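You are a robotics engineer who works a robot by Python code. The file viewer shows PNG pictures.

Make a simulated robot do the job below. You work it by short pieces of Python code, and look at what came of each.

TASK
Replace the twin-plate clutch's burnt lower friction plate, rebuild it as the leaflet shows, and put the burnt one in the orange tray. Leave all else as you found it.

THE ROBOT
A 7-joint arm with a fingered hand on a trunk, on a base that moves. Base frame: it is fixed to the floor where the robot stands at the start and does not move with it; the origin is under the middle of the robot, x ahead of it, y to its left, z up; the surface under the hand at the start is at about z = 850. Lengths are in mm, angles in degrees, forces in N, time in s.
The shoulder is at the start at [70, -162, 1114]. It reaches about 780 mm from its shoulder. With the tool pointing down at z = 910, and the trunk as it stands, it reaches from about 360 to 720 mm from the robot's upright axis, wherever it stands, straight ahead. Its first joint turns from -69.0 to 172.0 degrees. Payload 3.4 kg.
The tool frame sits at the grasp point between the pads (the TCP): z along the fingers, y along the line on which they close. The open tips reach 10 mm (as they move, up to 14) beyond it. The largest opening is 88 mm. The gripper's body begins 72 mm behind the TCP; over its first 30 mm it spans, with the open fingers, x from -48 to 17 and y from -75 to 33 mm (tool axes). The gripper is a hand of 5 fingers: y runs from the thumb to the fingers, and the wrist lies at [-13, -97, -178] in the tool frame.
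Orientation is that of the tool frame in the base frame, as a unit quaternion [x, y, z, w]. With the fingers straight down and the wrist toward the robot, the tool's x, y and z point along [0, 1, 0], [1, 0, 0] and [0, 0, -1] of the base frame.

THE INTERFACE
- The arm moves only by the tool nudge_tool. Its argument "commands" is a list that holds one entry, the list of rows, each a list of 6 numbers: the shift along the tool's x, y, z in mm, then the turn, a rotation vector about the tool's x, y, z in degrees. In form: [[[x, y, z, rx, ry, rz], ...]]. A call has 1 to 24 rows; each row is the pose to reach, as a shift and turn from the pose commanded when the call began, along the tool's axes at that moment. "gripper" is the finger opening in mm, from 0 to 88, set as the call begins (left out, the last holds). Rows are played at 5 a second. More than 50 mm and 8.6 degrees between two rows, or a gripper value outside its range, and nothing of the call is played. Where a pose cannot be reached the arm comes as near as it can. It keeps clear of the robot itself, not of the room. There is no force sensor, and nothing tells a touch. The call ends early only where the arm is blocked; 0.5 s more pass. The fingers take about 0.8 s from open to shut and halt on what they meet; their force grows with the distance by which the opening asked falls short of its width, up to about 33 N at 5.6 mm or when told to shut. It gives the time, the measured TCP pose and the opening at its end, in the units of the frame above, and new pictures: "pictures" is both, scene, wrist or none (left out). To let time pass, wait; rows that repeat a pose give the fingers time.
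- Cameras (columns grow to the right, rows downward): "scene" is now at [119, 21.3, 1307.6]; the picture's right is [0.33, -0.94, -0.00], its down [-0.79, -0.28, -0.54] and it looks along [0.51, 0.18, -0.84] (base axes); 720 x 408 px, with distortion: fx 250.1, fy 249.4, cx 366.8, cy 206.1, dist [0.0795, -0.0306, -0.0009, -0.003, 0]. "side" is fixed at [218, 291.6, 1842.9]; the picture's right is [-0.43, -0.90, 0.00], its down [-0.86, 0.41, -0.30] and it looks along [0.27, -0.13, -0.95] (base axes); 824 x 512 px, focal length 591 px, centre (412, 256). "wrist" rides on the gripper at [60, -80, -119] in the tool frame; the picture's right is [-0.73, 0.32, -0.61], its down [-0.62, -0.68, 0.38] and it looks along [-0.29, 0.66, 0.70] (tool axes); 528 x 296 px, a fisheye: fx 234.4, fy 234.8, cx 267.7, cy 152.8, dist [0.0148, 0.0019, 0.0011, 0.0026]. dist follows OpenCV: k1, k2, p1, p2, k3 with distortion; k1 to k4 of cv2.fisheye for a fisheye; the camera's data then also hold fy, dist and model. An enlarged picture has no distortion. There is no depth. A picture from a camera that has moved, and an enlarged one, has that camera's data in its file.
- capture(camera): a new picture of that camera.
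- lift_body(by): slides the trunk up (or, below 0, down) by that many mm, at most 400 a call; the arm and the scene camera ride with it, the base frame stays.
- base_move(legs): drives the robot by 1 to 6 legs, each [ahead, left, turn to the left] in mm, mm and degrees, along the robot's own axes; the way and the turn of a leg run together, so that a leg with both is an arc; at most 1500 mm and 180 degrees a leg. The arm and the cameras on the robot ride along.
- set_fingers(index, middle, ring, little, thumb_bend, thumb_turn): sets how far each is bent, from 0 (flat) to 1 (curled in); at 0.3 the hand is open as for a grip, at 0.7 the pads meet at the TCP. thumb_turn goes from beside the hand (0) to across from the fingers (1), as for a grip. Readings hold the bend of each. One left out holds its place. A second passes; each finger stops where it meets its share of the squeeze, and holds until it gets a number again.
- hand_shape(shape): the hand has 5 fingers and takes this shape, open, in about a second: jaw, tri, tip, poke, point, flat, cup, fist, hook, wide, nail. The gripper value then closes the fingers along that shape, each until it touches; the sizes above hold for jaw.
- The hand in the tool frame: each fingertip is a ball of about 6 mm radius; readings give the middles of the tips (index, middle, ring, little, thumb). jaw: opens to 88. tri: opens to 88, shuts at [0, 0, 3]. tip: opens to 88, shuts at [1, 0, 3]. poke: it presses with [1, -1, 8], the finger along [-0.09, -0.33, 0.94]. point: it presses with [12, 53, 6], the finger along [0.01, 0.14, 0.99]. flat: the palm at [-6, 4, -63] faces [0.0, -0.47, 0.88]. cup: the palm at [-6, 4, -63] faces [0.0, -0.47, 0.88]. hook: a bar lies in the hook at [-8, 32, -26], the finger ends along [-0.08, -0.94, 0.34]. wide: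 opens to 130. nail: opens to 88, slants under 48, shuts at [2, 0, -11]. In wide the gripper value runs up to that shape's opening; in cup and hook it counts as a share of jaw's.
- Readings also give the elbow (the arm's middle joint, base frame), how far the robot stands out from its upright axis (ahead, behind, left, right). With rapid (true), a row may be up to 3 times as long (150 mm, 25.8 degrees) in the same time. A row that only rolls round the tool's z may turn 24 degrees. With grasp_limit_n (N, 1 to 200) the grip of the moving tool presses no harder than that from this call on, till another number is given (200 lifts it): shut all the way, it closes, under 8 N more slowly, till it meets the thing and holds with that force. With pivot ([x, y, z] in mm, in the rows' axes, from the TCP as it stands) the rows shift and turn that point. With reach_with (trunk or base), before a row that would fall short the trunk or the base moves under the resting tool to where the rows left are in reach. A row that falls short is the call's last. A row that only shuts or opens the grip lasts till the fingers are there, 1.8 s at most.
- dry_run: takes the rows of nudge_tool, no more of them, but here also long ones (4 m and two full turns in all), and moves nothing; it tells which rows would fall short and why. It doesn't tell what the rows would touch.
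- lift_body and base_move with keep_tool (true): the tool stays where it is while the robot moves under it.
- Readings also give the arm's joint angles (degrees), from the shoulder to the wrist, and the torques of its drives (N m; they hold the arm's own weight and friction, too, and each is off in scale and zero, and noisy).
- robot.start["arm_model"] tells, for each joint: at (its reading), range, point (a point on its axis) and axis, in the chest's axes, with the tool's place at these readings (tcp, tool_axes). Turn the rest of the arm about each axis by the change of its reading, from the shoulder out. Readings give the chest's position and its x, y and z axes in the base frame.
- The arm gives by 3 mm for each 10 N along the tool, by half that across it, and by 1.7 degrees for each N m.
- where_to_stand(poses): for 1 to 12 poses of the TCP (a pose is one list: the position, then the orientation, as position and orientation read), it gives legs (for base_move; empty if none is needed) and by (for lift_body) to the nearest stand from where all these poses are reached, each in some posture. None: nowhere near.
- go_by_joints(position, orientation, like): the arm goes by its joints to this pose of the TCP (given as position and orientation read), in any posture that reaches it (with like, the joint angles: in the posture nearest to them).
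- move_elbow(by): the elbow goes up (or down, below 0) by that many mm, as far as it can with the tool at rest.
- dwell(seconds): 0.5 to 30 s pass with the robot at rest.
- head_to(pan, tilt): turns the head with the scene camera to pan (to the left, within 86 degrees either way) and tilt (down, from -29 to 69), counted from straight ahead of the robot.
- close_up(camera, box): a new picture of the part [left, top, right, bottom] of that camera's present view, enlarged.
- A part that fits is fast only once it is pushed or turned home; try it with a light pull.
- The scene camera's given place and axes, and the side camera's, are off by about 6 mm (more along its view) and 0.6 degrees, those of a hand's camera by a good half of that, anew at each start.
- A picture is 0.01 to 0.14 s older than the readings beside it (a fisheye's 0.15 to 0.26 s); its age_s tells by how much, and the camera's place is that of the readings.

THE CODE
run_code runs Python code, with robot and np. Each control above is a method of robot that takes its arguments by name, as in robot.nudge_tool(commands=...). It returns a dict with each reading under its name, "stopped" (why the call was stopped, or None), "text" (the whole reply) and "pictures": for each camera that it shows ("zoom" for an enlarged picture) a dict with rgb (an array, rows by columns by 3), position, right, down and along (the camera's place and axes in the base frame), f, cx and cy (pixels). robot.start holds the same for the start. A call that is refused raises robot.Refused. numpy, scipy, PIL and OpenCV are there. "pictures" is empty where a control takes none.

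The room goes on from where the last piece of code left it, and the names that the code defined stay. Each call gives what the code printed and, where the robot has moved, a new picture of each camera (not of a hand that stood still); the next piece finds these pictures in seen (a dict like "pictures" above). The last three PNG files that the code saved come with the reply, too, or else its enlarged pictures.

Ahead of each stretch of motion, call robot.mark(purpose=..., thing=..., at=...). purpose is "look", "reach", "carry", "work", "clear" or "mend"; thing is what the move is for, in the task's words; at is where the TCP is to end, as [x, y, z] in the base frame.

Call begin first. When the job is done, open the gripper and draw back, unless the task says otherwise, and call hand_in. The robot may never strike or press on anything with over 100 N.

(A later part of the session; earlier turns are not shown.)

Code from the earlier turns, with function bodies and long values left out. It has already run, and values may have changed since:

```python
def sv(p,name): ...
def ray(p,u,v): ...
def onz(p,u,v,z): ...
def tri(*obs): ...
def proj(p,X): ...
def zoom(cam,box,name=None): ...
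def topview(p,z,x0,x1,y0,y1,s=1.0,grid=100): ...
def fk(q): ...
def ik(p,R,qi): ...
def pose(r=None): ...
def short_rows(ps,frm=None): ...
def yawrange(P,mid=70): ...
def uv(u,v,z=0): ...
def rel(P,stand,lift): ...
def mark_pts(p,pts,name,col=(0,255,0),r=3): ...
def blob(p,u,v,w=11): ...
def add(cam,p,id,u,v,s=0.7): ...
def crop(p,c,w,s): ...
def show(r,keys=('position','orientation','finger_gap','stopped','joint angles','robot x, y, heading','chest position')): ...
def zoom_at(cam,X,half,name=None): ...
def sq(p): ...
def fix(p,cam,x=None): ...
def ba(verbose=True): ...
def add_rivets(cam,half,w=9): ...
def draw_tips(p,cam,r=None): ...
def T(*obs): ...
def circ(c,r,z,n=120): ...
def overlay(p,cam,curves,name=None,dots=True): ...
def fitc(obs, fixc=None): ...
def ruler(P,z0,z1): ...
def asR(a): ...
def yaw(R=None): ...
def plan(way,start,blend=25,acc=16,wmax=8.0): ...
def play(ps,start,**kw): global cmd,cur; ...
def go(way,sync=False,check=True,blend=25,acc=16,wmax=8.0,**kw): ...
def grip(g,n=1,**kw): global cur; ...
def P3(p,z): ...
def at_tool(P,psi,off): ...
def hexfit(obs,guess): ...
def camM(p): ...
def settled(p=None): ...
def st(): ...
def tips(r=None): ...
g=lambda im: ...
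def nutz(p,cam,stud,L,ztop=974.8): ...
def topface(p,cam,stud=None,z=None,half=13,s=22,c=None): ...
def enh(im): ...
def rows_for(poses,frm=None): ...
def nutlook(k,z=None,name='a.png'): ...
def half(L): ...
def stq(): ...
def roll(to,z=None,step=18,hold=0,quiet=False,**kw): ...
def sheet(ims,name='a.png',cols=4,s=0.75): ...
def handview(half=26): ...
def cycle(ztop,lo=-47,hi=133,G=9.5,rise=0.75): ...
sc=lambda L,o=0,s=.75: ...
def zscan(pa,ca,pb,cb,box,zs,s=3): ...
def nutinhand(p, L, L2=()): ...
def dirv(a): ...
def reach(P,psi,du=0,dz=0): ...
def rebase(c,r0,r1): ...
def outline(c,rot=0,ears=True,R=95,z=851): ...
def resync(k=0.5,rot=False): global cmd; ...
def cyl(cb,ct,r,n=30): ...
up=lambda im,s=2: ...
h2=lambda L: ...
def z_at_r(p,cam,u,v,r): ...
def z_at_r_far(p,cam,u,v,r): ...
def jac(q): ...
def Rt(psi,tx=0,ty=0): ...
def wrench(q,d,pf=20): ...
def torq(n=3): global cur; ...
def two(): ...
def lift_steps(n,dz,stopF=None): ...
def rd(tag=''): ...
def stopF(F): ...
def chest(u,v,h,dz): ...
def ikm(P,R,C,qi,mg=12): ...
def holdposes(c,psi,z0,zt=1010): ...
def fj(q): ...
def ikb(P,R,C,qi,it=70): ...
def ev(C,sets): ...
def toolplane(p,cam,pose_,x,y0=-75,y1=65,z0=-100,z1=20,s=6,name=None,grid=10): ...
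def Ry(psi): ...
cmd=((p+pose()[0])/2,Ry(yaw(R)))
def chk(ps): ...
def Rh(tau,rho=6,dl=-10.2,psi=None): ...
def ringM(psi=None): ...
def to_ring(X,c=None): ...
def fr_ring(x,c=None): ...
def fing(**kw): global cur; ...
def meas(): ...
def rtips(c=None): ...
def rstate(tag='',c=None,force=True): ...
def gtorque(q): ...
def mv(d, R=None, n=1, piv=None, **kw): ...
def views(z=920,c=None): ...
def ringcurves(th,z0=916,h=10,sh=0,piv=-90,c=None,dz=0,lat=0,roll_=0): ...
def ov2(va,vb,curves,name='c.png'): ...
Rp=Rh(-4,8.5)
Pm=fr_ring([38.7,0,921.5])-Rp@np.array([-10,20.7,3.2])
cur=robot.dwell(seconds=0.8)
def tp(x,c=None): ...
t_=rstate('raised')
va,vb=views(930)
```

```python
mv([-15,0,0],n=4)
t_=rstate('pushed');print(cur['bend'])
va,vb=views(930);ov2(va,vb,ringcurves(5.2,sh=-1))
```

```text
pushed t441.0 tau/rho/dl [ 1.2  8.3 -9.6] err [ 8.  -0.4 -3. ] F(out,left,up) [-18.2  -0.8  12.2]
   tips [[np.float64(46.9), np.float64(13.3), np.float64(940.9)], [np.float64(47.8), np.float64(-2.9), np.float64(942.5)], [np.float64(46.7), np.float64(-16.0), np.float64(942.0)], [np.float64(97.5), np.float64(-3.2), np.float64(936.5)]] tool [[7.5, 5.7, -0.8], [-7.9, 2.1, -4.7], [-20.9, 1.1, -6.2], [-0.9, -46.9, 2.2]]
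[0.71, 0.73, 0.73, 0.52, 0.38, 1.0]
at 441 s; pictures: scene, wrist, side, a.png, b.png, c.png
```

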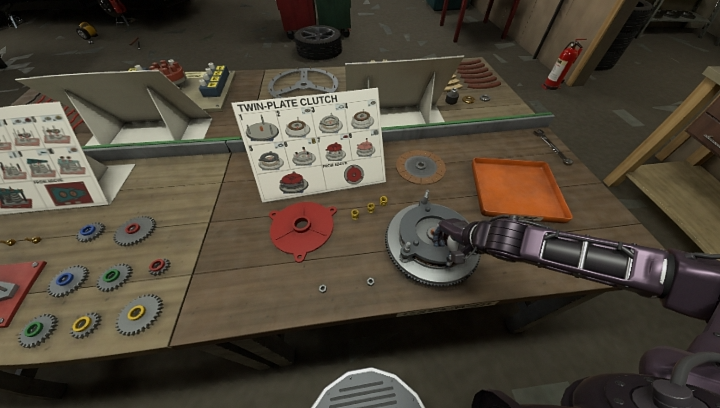

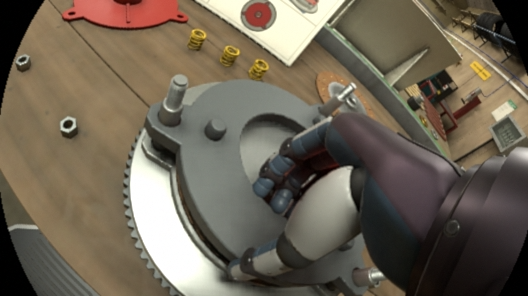

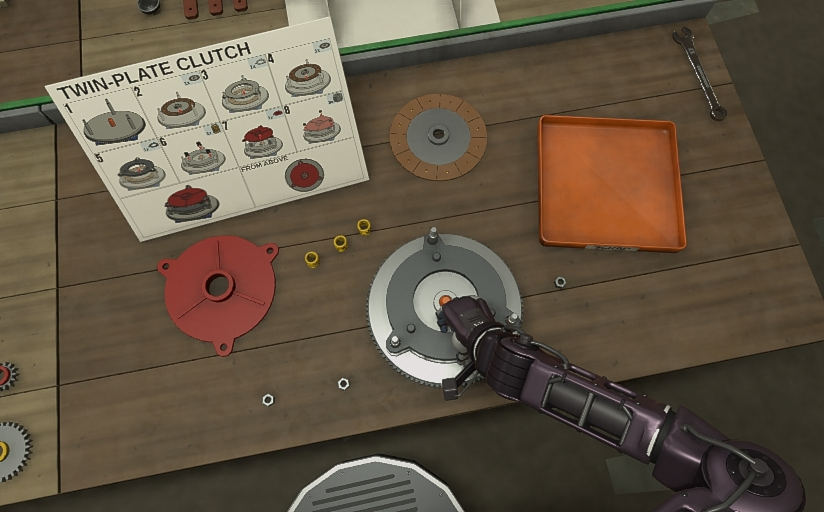

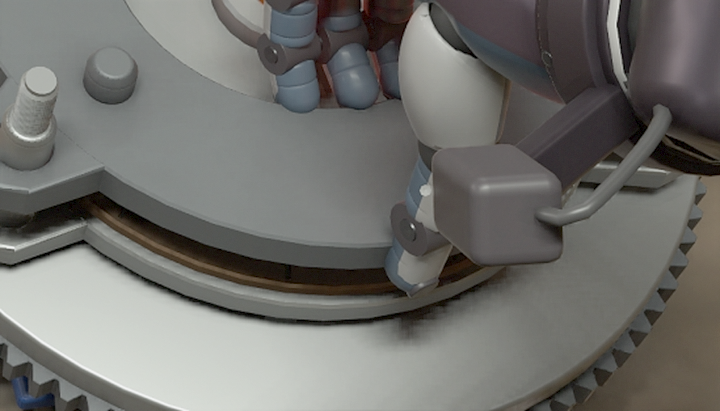

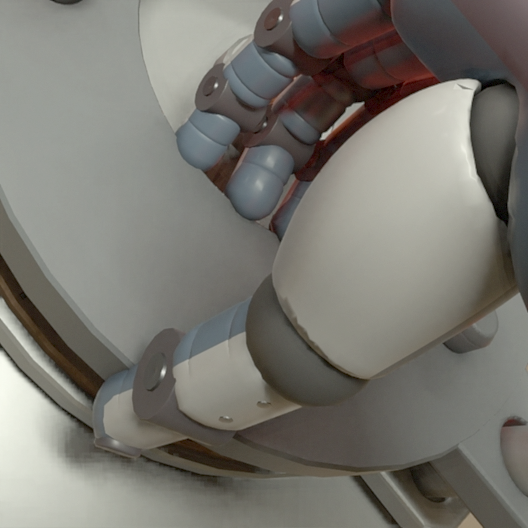

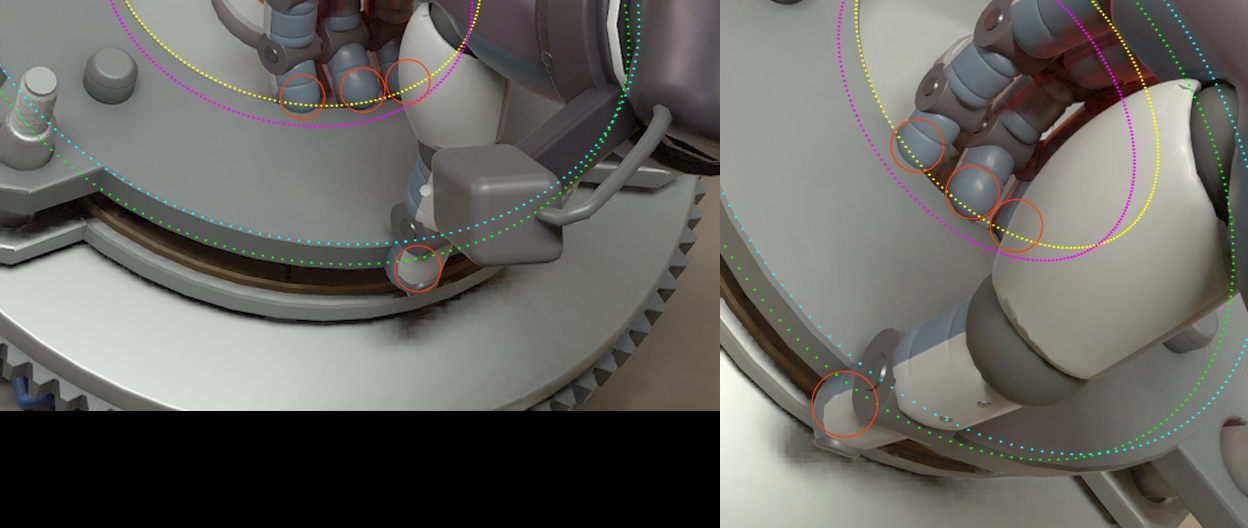

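```python
fing(index=0.56,middle=0.595,ring=0.595,thumb_bend=0.62)
t_=rstate('thumb only');print(cur['bend'])
va,vb=views(930);ov2(va,vb,ringcurves(5.2,sh=-1))
```

```text
442.4 bend [0.56, 0.6, 0.6, 0.52, 0.38, 1.0] tips [[8.4, 23.5, 0.7], [-7.0, 18.7, 1.3], [-19.9, 19.5, -2.1], [-5.0, -46.6, 2.0]] None
thumb only t442.4 tau/rho/dl [ 1.3  8.5 -9.5] err [ 7.9  1.2 -0.2] F(out,left,up) [-21.3  -3.9   5.2]
   tips [[np.float64(29.5), np.float64(18.8), np.float64(942.3)], [np.float64(31.7), np.float64(3.1), np.float64(939.5)], [np.float64(28.8), np.float64(-9.8), np.float64(940.9)], [np.float64(96.5), np.float64(-5.4), np.float64(939.0)]] tool [[8.4, 23.5, 0.7], [-7.0, 18.7, 1.3], [-19.9, 19.5, -2.1], [-5.0, -46.6, 2.0]]
[0.56, 0.6, 0.6, 0.52, 0.38, 1.0]
at 442 s; pictures: scene, wrist, side, a.png, b.png, c.png
```

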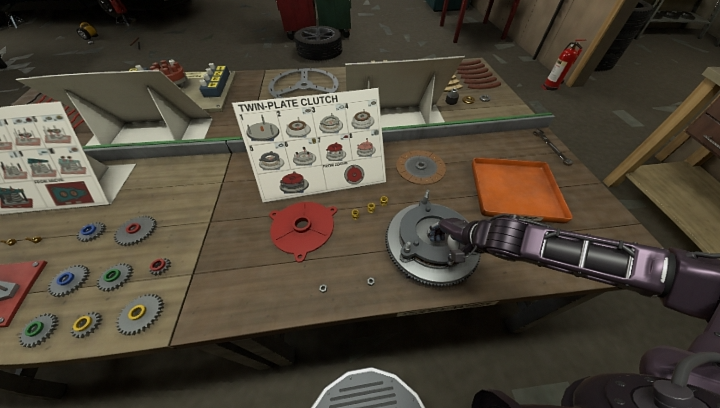

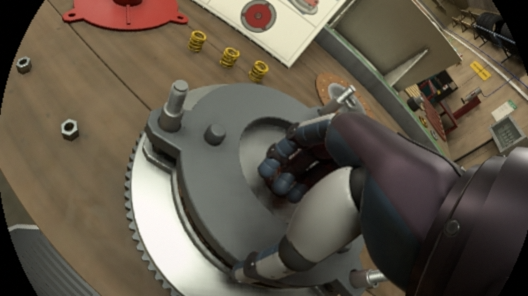

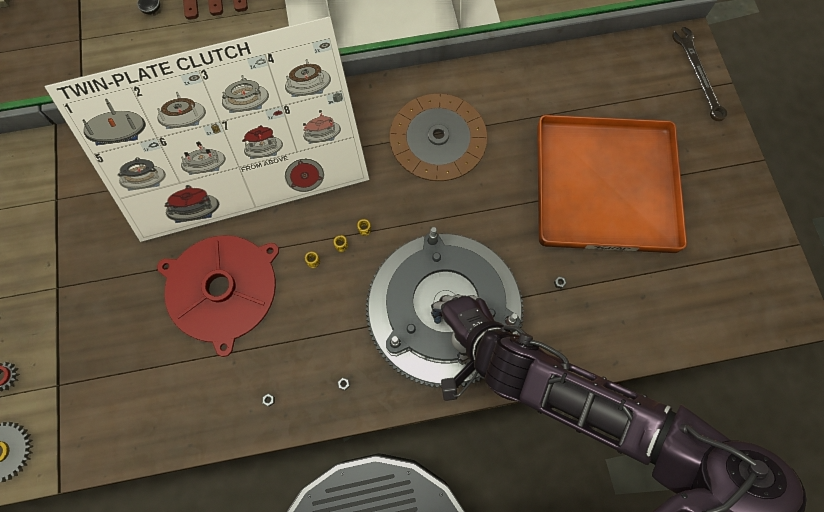

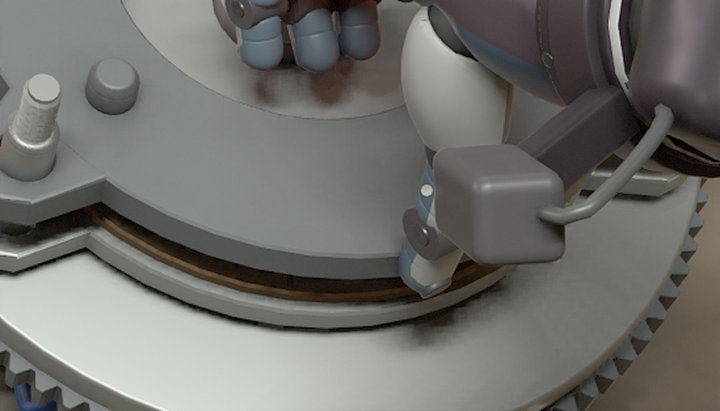

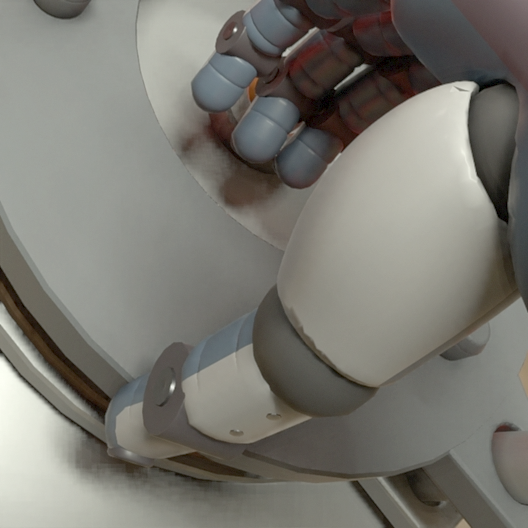

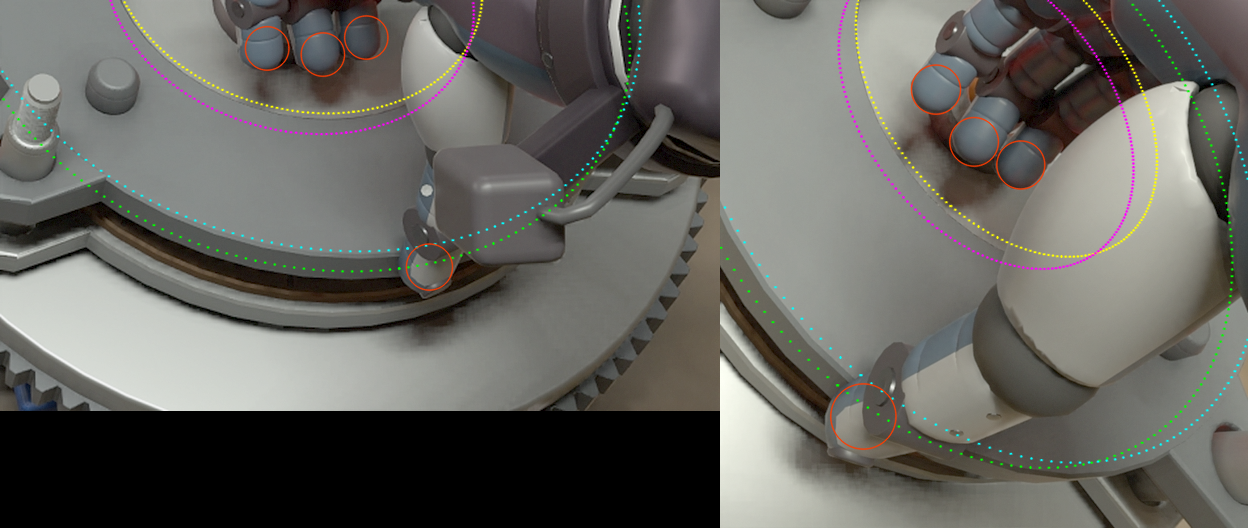

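```python
fing(thumb_bend=0.66)
t_=rstate('thumb')
mv([7,0,-1.5],n=7)
t_=rstate('out')
va,vb=views(930);ov2(va,vb,ringcurves(4.5,sh=-1))
```

```text
443.6 bend [0.56, 0.6, 0.6, 0.52, 0.37, 1.0] tips [[8.4, 23.5, 0.7], [-7.0, 18.7, 1.3], [-19.9, 19.5, -2.1], [-4.5, -46.6, 1.1]] None
thumb t443.6 tau/rho/dl [ 1.3  8.4 -9.6] err [ 7.3  0.9 -0. ] F(out,left,up) [-21.   -3.1   4.3]
   tips [[np.float64(28.9), np.float64(18.6), np.float64(942.6)], [np.float64(31.1), np.float64(2.9), np.float64(939.7)], [np.float64(28.1), np.float64(-10.0), np.float64(941.1)], [np.float64(95.9), np.float64(-5.4), np.float64(940.1)]] tool [[8.4, 23.5, 0.7], [-7.0, 18.7, 1.3], [-19.9, 19.5, -2.1], [-4.5, -46.6, 1.1]]
out t445.5 tau/rho/dl [ 1.4  8.4 -9.8] err [ 4.8 -0.7  0.1] F(out,left,up) [-15.   -1.3   4.2]
   tips [[np.float64(33.4), np.float64(17.1), np.float64(941.2)], [np.float64(35.6), np.float64(1.3), np.float64(938.3)], [np.float64(32.6), np.float64(-11.6), np.float64(939.7)], [np.float64(97.2), np.float64(-6.4), np.float64(939.0)]] tool [[8.4, 23.5, 0.7], [-7.0, 18.7, 1.3], [-19.9, 19.5, -2.1], [-4.2, -43.3, 0.9]]
at 446 s; pictures: scene, wrist, side, a.png, b.png, c.png
```

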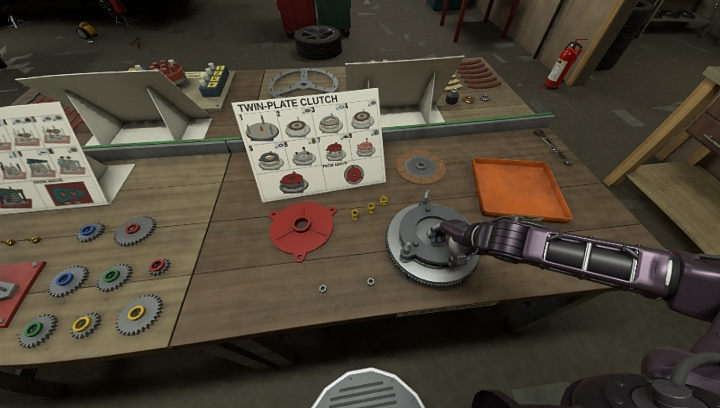

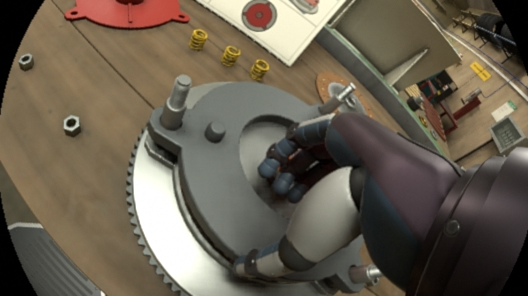

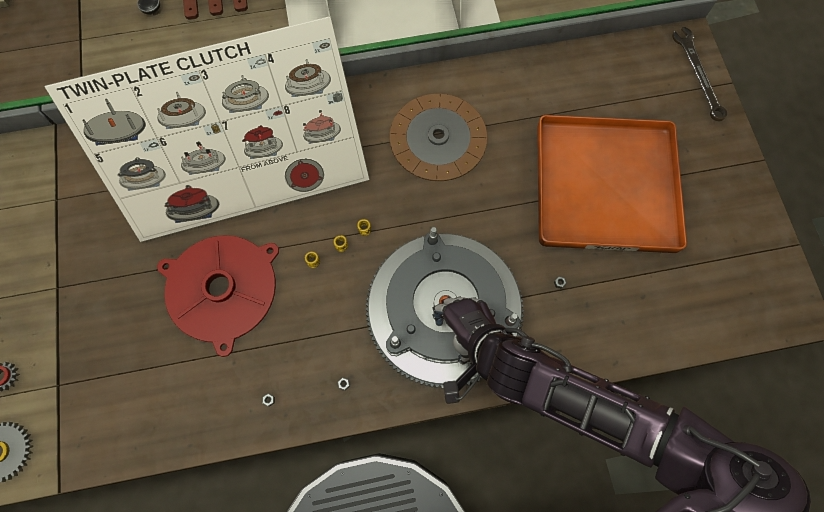

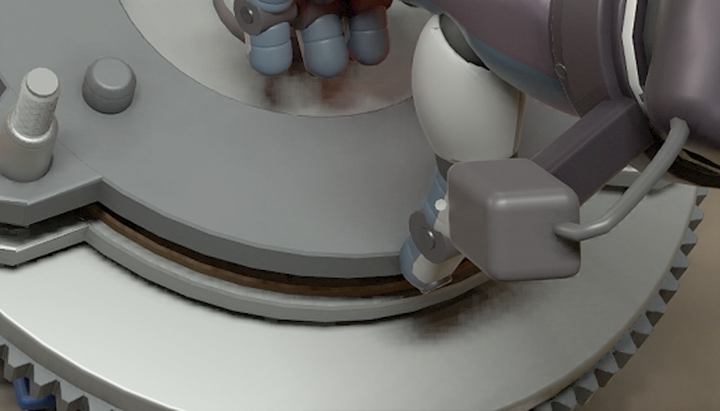

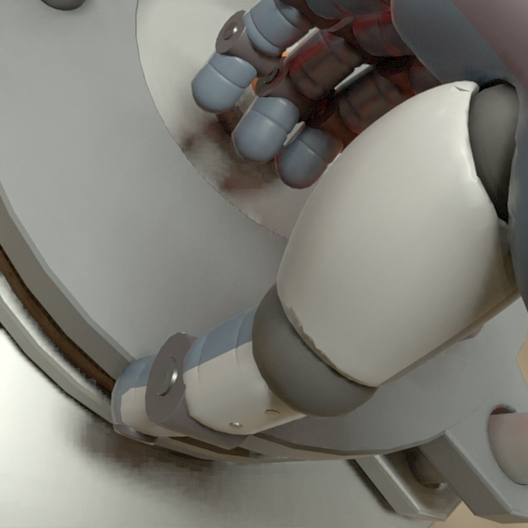

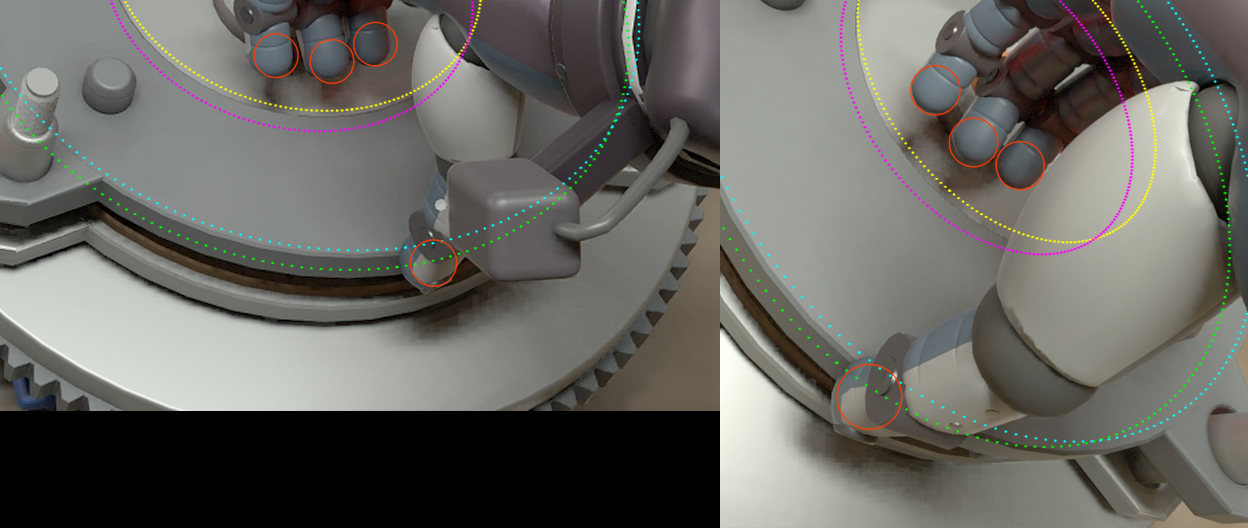

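```python
fing(thumb_bend=0.68)
t_=rstate('thumb')
THp=np.array(cur['fingertips'][4])+[0,2,0]
mv([-1,0,-1],Rh(11.5,8.5),n=4,piv=THp)
t_=rstate('tilt')
va,vb=views(930);ov2(va,vb,ringcurves(3.5,sh=-1))
```

```text
446.5 bend [0.56, 0.6, 0.6, 0.52, 0.41, 1.0] tips [[8.4, 23.5, 0.7], [-7.0, 18.7, 1.3], [-19.9, 19.5, -2.1], [-4.2, -43.3, 0.9]] None
thumb t446.5 tau/rho/dl [ 1.3  8.3 -9.9] err [ 4.7 -0.4  0.2] F(out,left,up) [-15.7  -0.5   2.9]
   tips [[np.float64(33.3), np.float64(17.4), np.float64(941.2)], [np.float64(35.4), np.float64(1.6), np.float64(938.4)], [np.float64(32.4), np.float64(-11.3), np.float64(939.9)], [np.float64(97.0), np.float64(-6.2), np.float64(939.1)]] tool [[8.4, 23.5, 0.7], [-7.0, 18.7, 1.3], [-19.9, 19.5, -2.1], [-4.2, -43.3, 0.9]]
tilt t447.7 tau/rho/dl [ 11.3   8.2 -10.2] err [-0.5 -1.  -0.1] F(out,left,up) [-1.5  1.1 -1.4]
   tips [[np.float64(30.2), np.float64(13.7), np.float64(927.0)], [np.float64(30.0), np.float64(-0.2), np.float64(925.1)], [np.float64(26.8), np.float64(-14.5), np.float64(926.0)], [np.float64(72.1), np.float64(-1.7), np.float64(934.7)]] tool [[5.2, 20.9, 3.1], [-8.7, 19.0, 2.9], [-23.0, 19.5, -0.6], [-2.4, -23.7, 1.5]]
at 448 s; pictures: scene, wrist, side, a.png, b.png, c.png
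```

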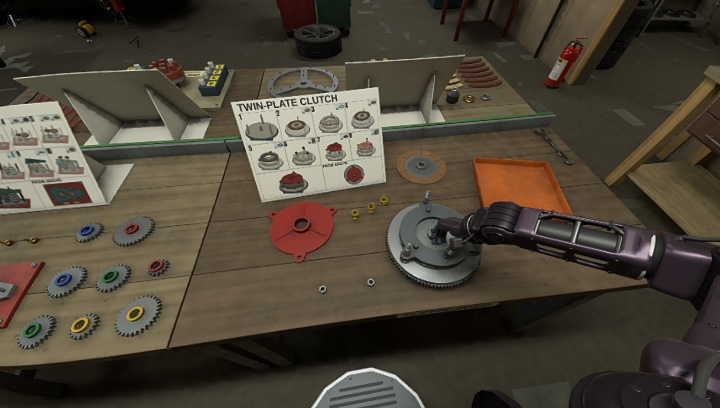

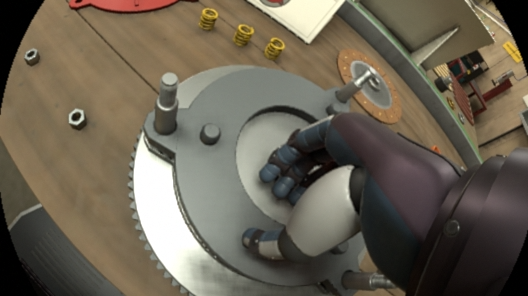

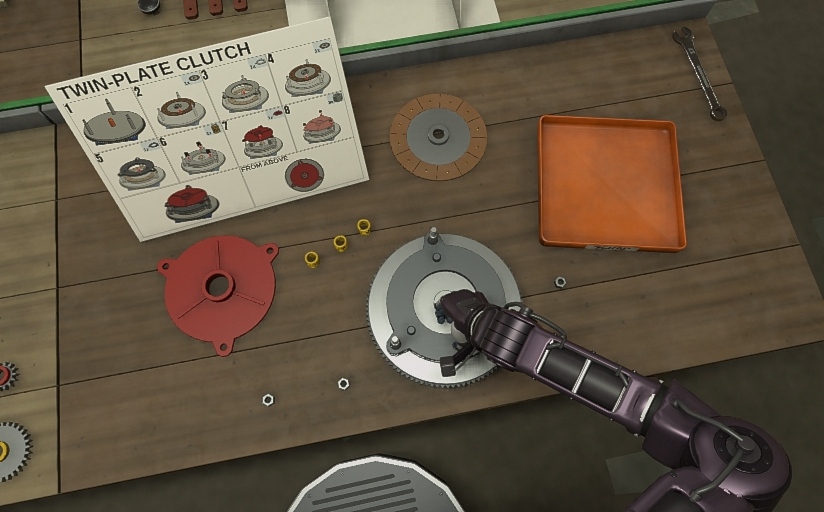

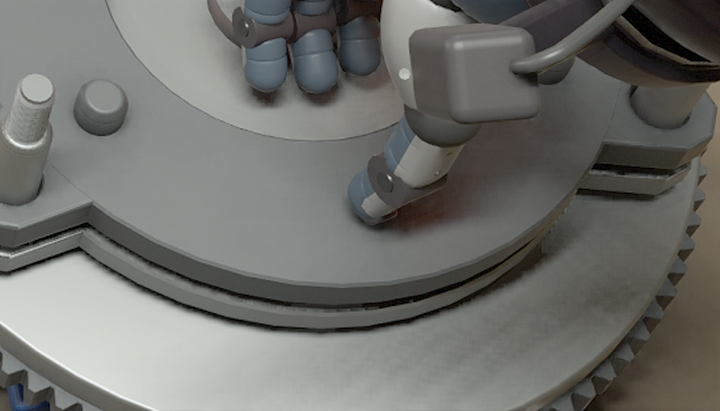

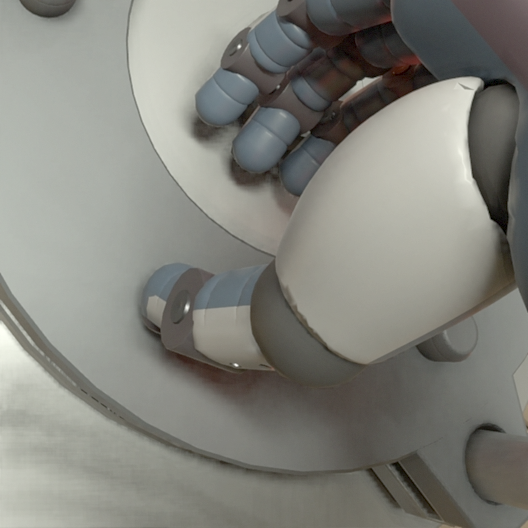

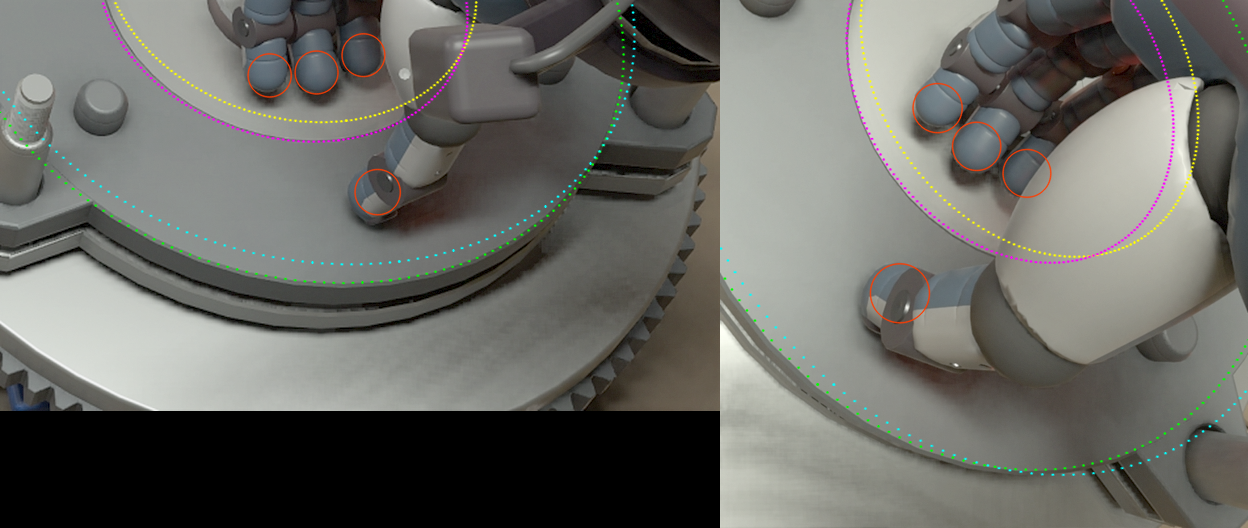

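```python
robot.mark(purpose='mend',thing='pressure ring: pinch its near side anew',at=[float(x) for x in fr_ring([79,0,921])])
DL=-7.
def Rg(tau,rho=8,dl=None,psi=None): return Rh(tau,rho,DL if dl is None else dl,psi)
Rp=Rg(-9);Pm=fr_ring([40,0,921.5])-Rp@np.array([-9.3,38.5,3.5])
print(to_ring(Pm),to_ring(Pm+Rp@np.array([0,-18,2.5])),to_ring(Pm+Rp@np.array([0,-33,2])))
go([(cmd[0]+[0,0,16],cmd[1],12,8),(Pm+[0,0,24],Rp,15)])
fing(index=0.385,middle=0.41,ring=0.41,little=1.0,thumb_bend=0.45)
cur=robot.dwell(seconds=1.5);t_=rstate('hover',force=False);print(cur['bend'],t_[3])
```

```text
[ 79.5    4.01 919.39] [ 96.71   2.18 913.85] [111.46   0.3  911.76]
t 449.4 tcp [317.82 172.27 942.7 ] yaw -7.7 tilt [10.78  5.43] err [-0.44 -1.51 -0.7 ] (end [-1.16  0.12  0.01] ) gap 31.4 q [26.3, 78.8, -72.2, 127.3, -3.7, -38.2, 88.8] tq [5.07, 6.73, 4.43, 2.22, -0.21, 0.0, -0.06]
450.7 bend [0.38, 0.41, 0.41, 0.86, 0.47, 1.0] tips [[5.1, 41.3, 3.8], [-10.2, 37.9, 4.3], [-23.4, 38.4, 0.0], [-0.2, -33.8, 2.6]] None
hover t452.2 tau/rho/dl [-9.2  7.9 -7. ] err [ 0.4 -0.8 -0.1]
   tips [[np.float64(39.6), np.float64(13.7), np.float64(947.3)], [np.float64(40.7), np.float64(-1.6), np.float64(944.5)], [np.float64(39.0), np.float64(-15.2), np.float64(947.3)], [np.float64(112.4), np.float64(-0.7), np.float64(934.8)]] tool [[5.1, 41.3, 3.8], [-10.2, 37.9, 4.3], [-23.4, 38.4, 0.0], [-0.2, -33.8, 2.6]]
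[0.38, 0.41, 0.41, 0.99, 0.47, 1.0] [ 94.27 -34.63 991.24]
at 452 s; pictures: scene, wrist, side
```

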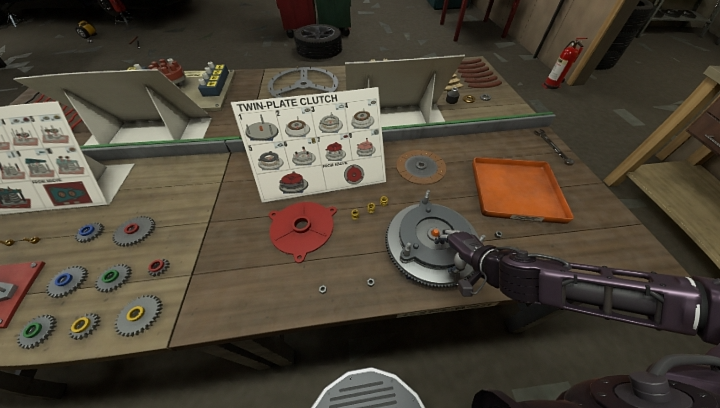

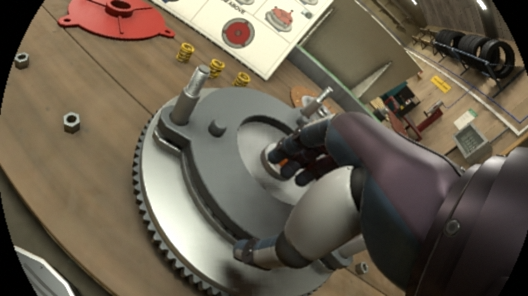

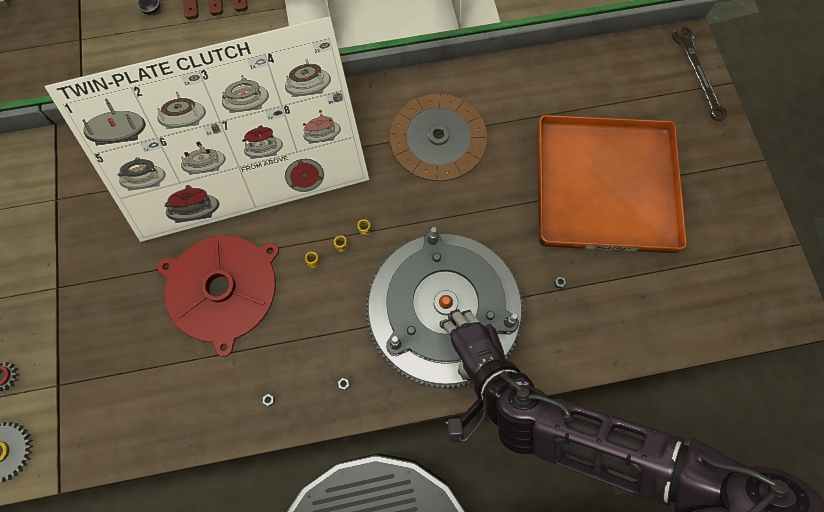

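```python
t_=rtips();mv([0,0,925.5-t_[:3,2].mean()],Rg(-8),n=4,piv=[-9,38,3])
t_=rstate('near',force=False)
mv([39.5-t_[:3,0].mean(),-t_[:3,1].mean()*0.5,922.4-t_[:3,2].mean()],n=2)
t_=rstate('down',force=False);TB=torq(2);E0=(meas()[0]-cmd[0])@ringM()
fing(index=0.72,middle=0.72,ring=0.72,thumb_bend=0.72)
cur=robot.dwell(seconds=0.8);t_=rstate('pinch');print(cur['bend'])
va,vb=views(922);ov2(va,vb,ringcurves(0,sh=-0.5))
```

```text
near t453.5 tau/rho/dl [-8.3  7.5 -7.1] err [ 0.4 -0.6  1. ]
   tips [[np.float64(39.7), np.float64(14.0), np.float64(927.7)], [np.float64(40.8), np.float64(-1.5), np.float64(924.9)], [np.float64(39.1), np.float64(-14.9), np.float64(927.8)], [np.float64(112.7), np.float64(-0.6), np.float64(916.3)]] tool [[5.1, 41.3, 3.8], [-10.2, 37.9, 4.3], [-23.4, 38.4, 0.0], [-0.2, -33.8, 2.6]]
down t454.4 tau/rho/dl [-8.3  7.6 -7.1] err [ 0.6 -1.2  0.9]
   tips [[np.float64(39.5), np.float64(13.7), np.float64(923.1)], [np.float64(40.6), np.float64(-1.7), np.float64(920.3)], [np.float64(38.9), np.float64(-15.1), np.float64(923.2)], [np.float64(112.5), np.float64(-0.8), np.float64(911.7)]] tool [[5.1, 41.3, 3.8], [-10.2, 37.9, 4.3], [-23.4, 38.4, 0.0], [-0.2, -33.8, 2.6]]
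456.1 bend [0.45, 0.49, 0.5, 1.0, 0.7, 1.0] tips [[7.1, 30.8, 6.1], [-12.1, 26.9, 7.3], [-28.5, 27.2, 2.0], [-2.2, -21.9, 5.6]] None
pinch t456.9 tau/rho/dl [-9.   7.7 -7.4] err [-3.   0.2  4.7] F(out,left,up) [ 5.3 -3.5 -8.6]
   tips [[np.float64(46.2), np.float64(16.3), np.float64(923.6)], [np.float64(47.0), np.float64(-2.9), np.float64(919.7)], [np.float64(45.1), np.float64(-19.7), np.float64(923.1)], [np.float64(96.4), np.float64(0.4), np.float64(914.0)]] tool [[7.1, 30.8, 6.1], [-12.1, 26.9, 7.3], [-28.5, 27.2, 2.0], [-2.2, -21.9, 5.6]]
[0.45, 0.49, 0.5, 1.0, 0.7, 1.0]
at 457 s; pictures: scene, wrist, side, a.png, b.png, c.png
```

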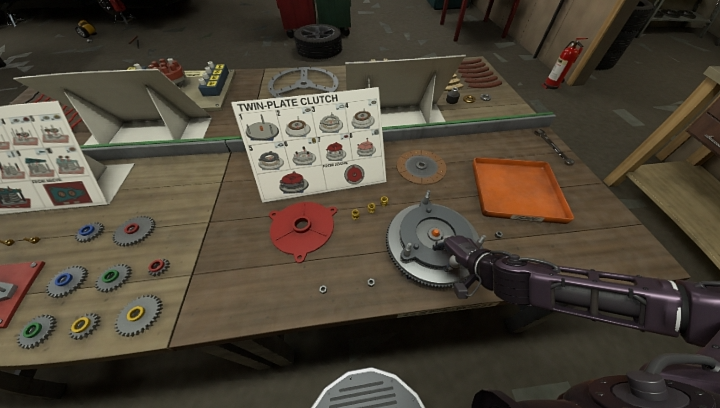

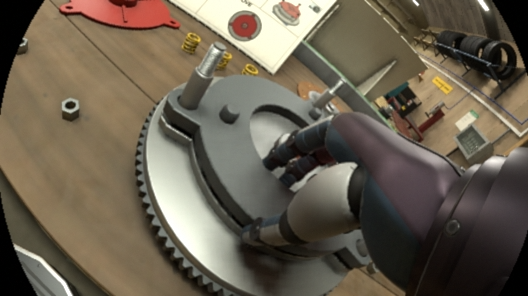

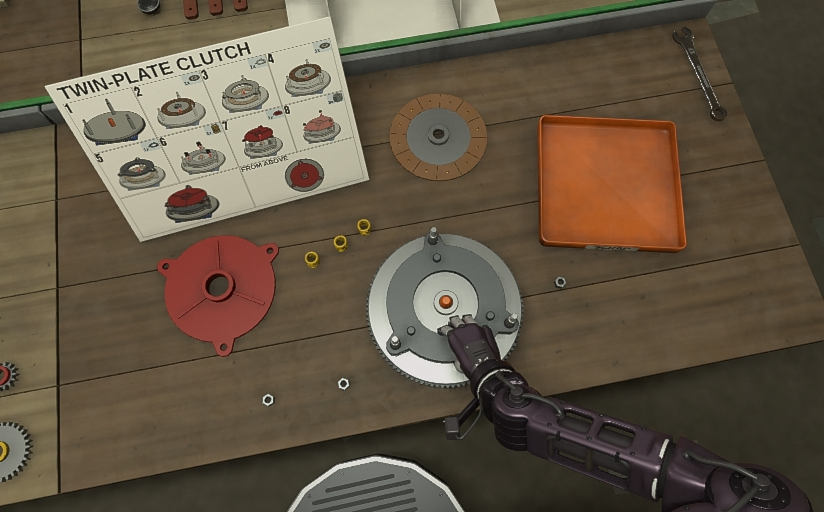

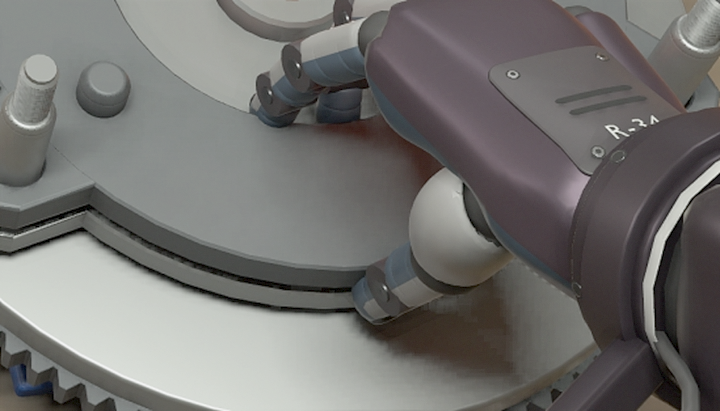

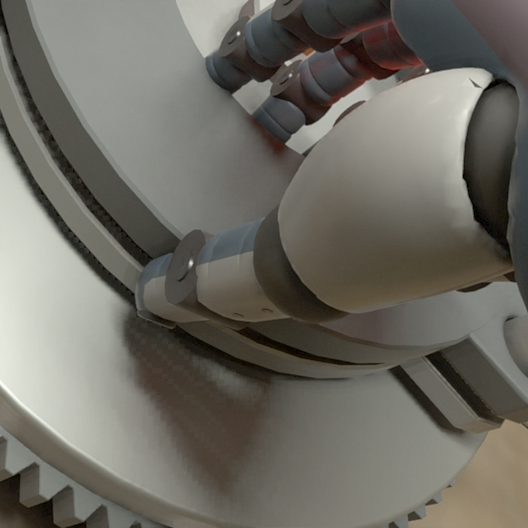

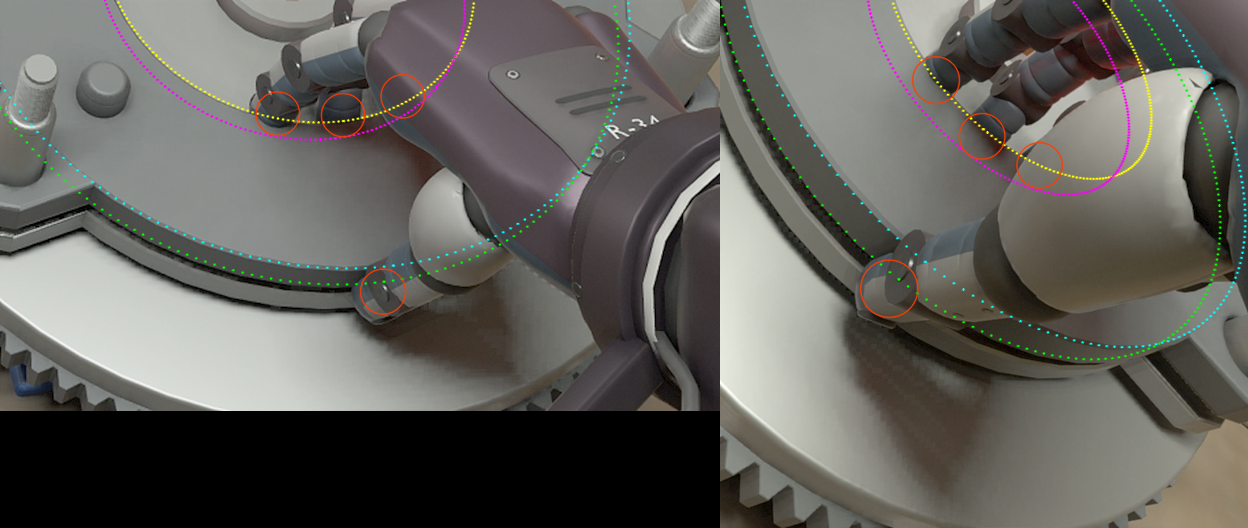

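```python
robot.mark(purpose='work',thing='pressure ring: raise its near side to get the fingers under it',at=[float(x) for x in cmd[0]+[0,0,27]])
mv([-3,0,9],Rg(-8+6.5),n=7,piv=tp([-90,0,916]))
t_=rstate('raised');print(cur['bend'])
va,vb=views(930);ov2(va,vb,ringcurves(6.3,sh=0))
```

```text
raised t458.7 tau/rho/dl [-0.9  7.8 -7.4] err [-1.  -0.2 -6.8] F(out,left,up) [ 2.6 -1.4 17.1]
   tips [[np.float64(45.2), np.float64(17.5), np.float64(936.1)], [np.float64(47.9), np.float64(-5.3), np.float64(929.8)], [np.float64(43.9), np.float64(-20.2), np.float64(935.5)], [np.float64(96.5), np.float64(0.7), np.float64(934.5)]] tool [[8.8, 29.9, 6.3], [-14.1, 24.1, 9.4], [-28.5, 26.4, 1.8], [-1.2, -23.1, 4.8]]
[0.46, 0.49, 0.51, 1.0, 0.7, 1.0]
at 459 s; pictures: scene, wrist, side, a.png, b.png, c.png
```

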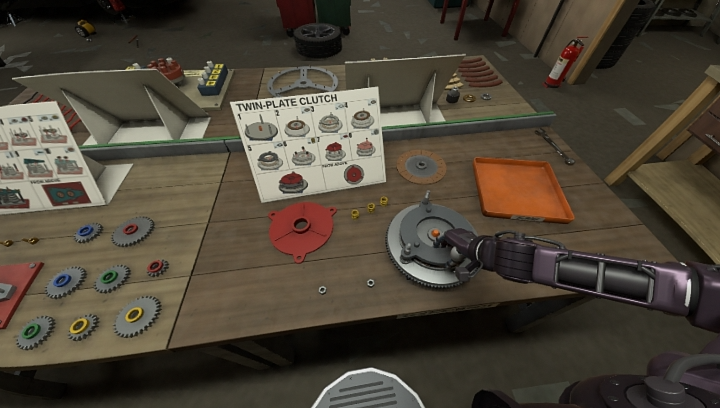

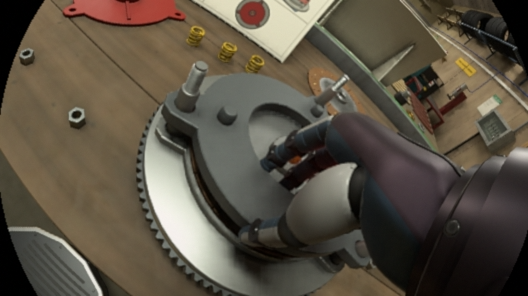

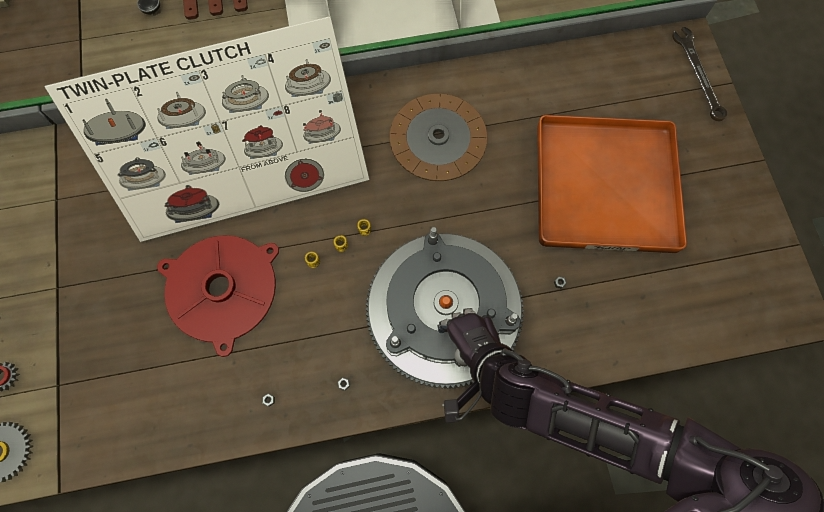

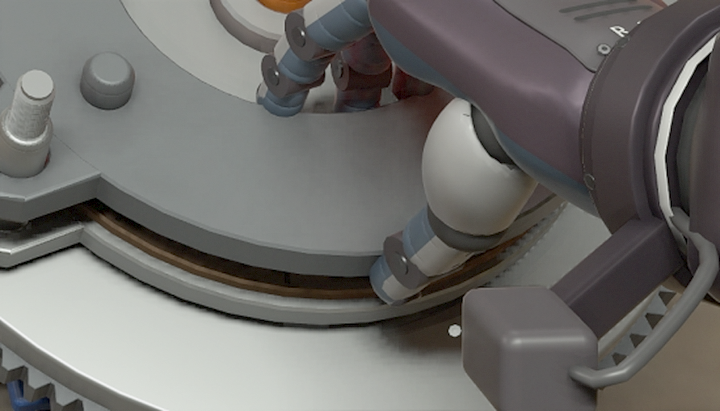

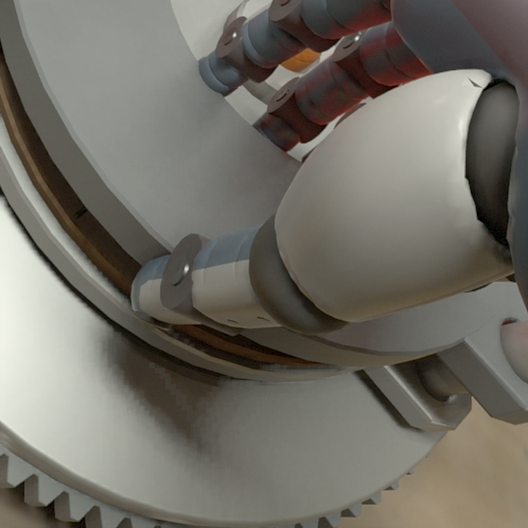

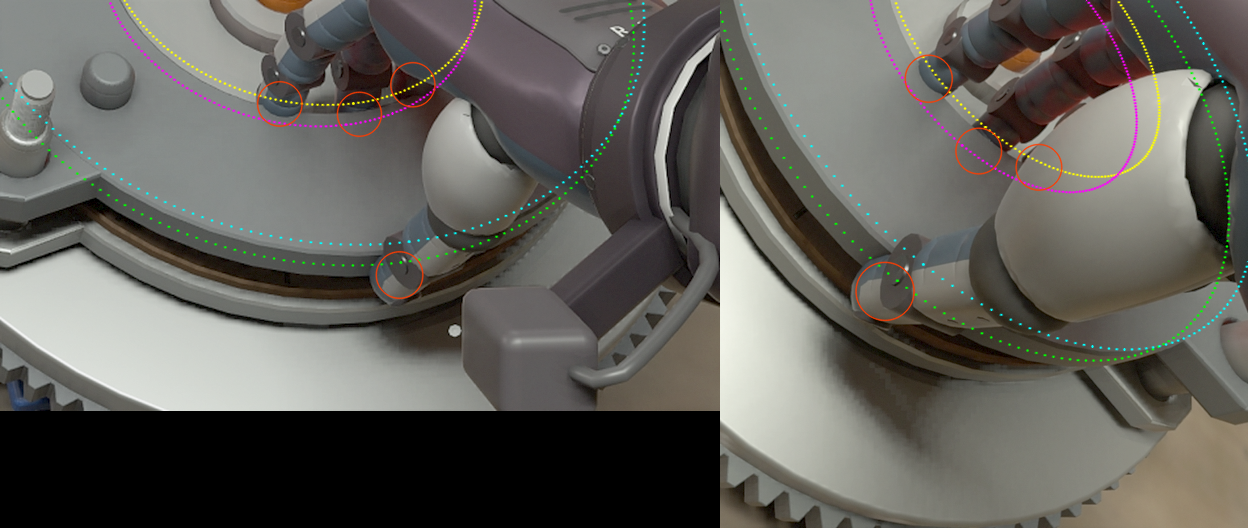

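```python
mv([-17,0,-4.5],n=5)
t_=rstate('pushed');print(cur['bend'])
va,vb=views(930);ov2(va,vb,ringcurves(4.7,sh=-1))
```

```text
pushed t460.1 tau/rho/dl [-0.8  7.9 -7.3] err [ 7.5  0.1 -2. ] F(out,left,up) [-21.5   1.4   5.6]
   tips [[np.float64(43.4), np.float64(17.4), np.float64(936.9)], [np.float64(46.2), np.float64(-5.1), np.float64(930.6)], [np.float64(43.8), np.float64(-21.0), np.float64(936.1)], [np.float64(95.6), np.float64(0.4), np.float64(934.5)]] tool [[9.4, 23.2, 5.6], [-13.2, 17.4, 8.7], [-28.4, 18.0, 1.1], [-0.9, -30.7, 4.9]]
[0.52, 0.55, 0.58, 1.0, 0.33, 1.0]
at 460 s; pictures: scene, wrist, side, a.png, b.png, c.png
```

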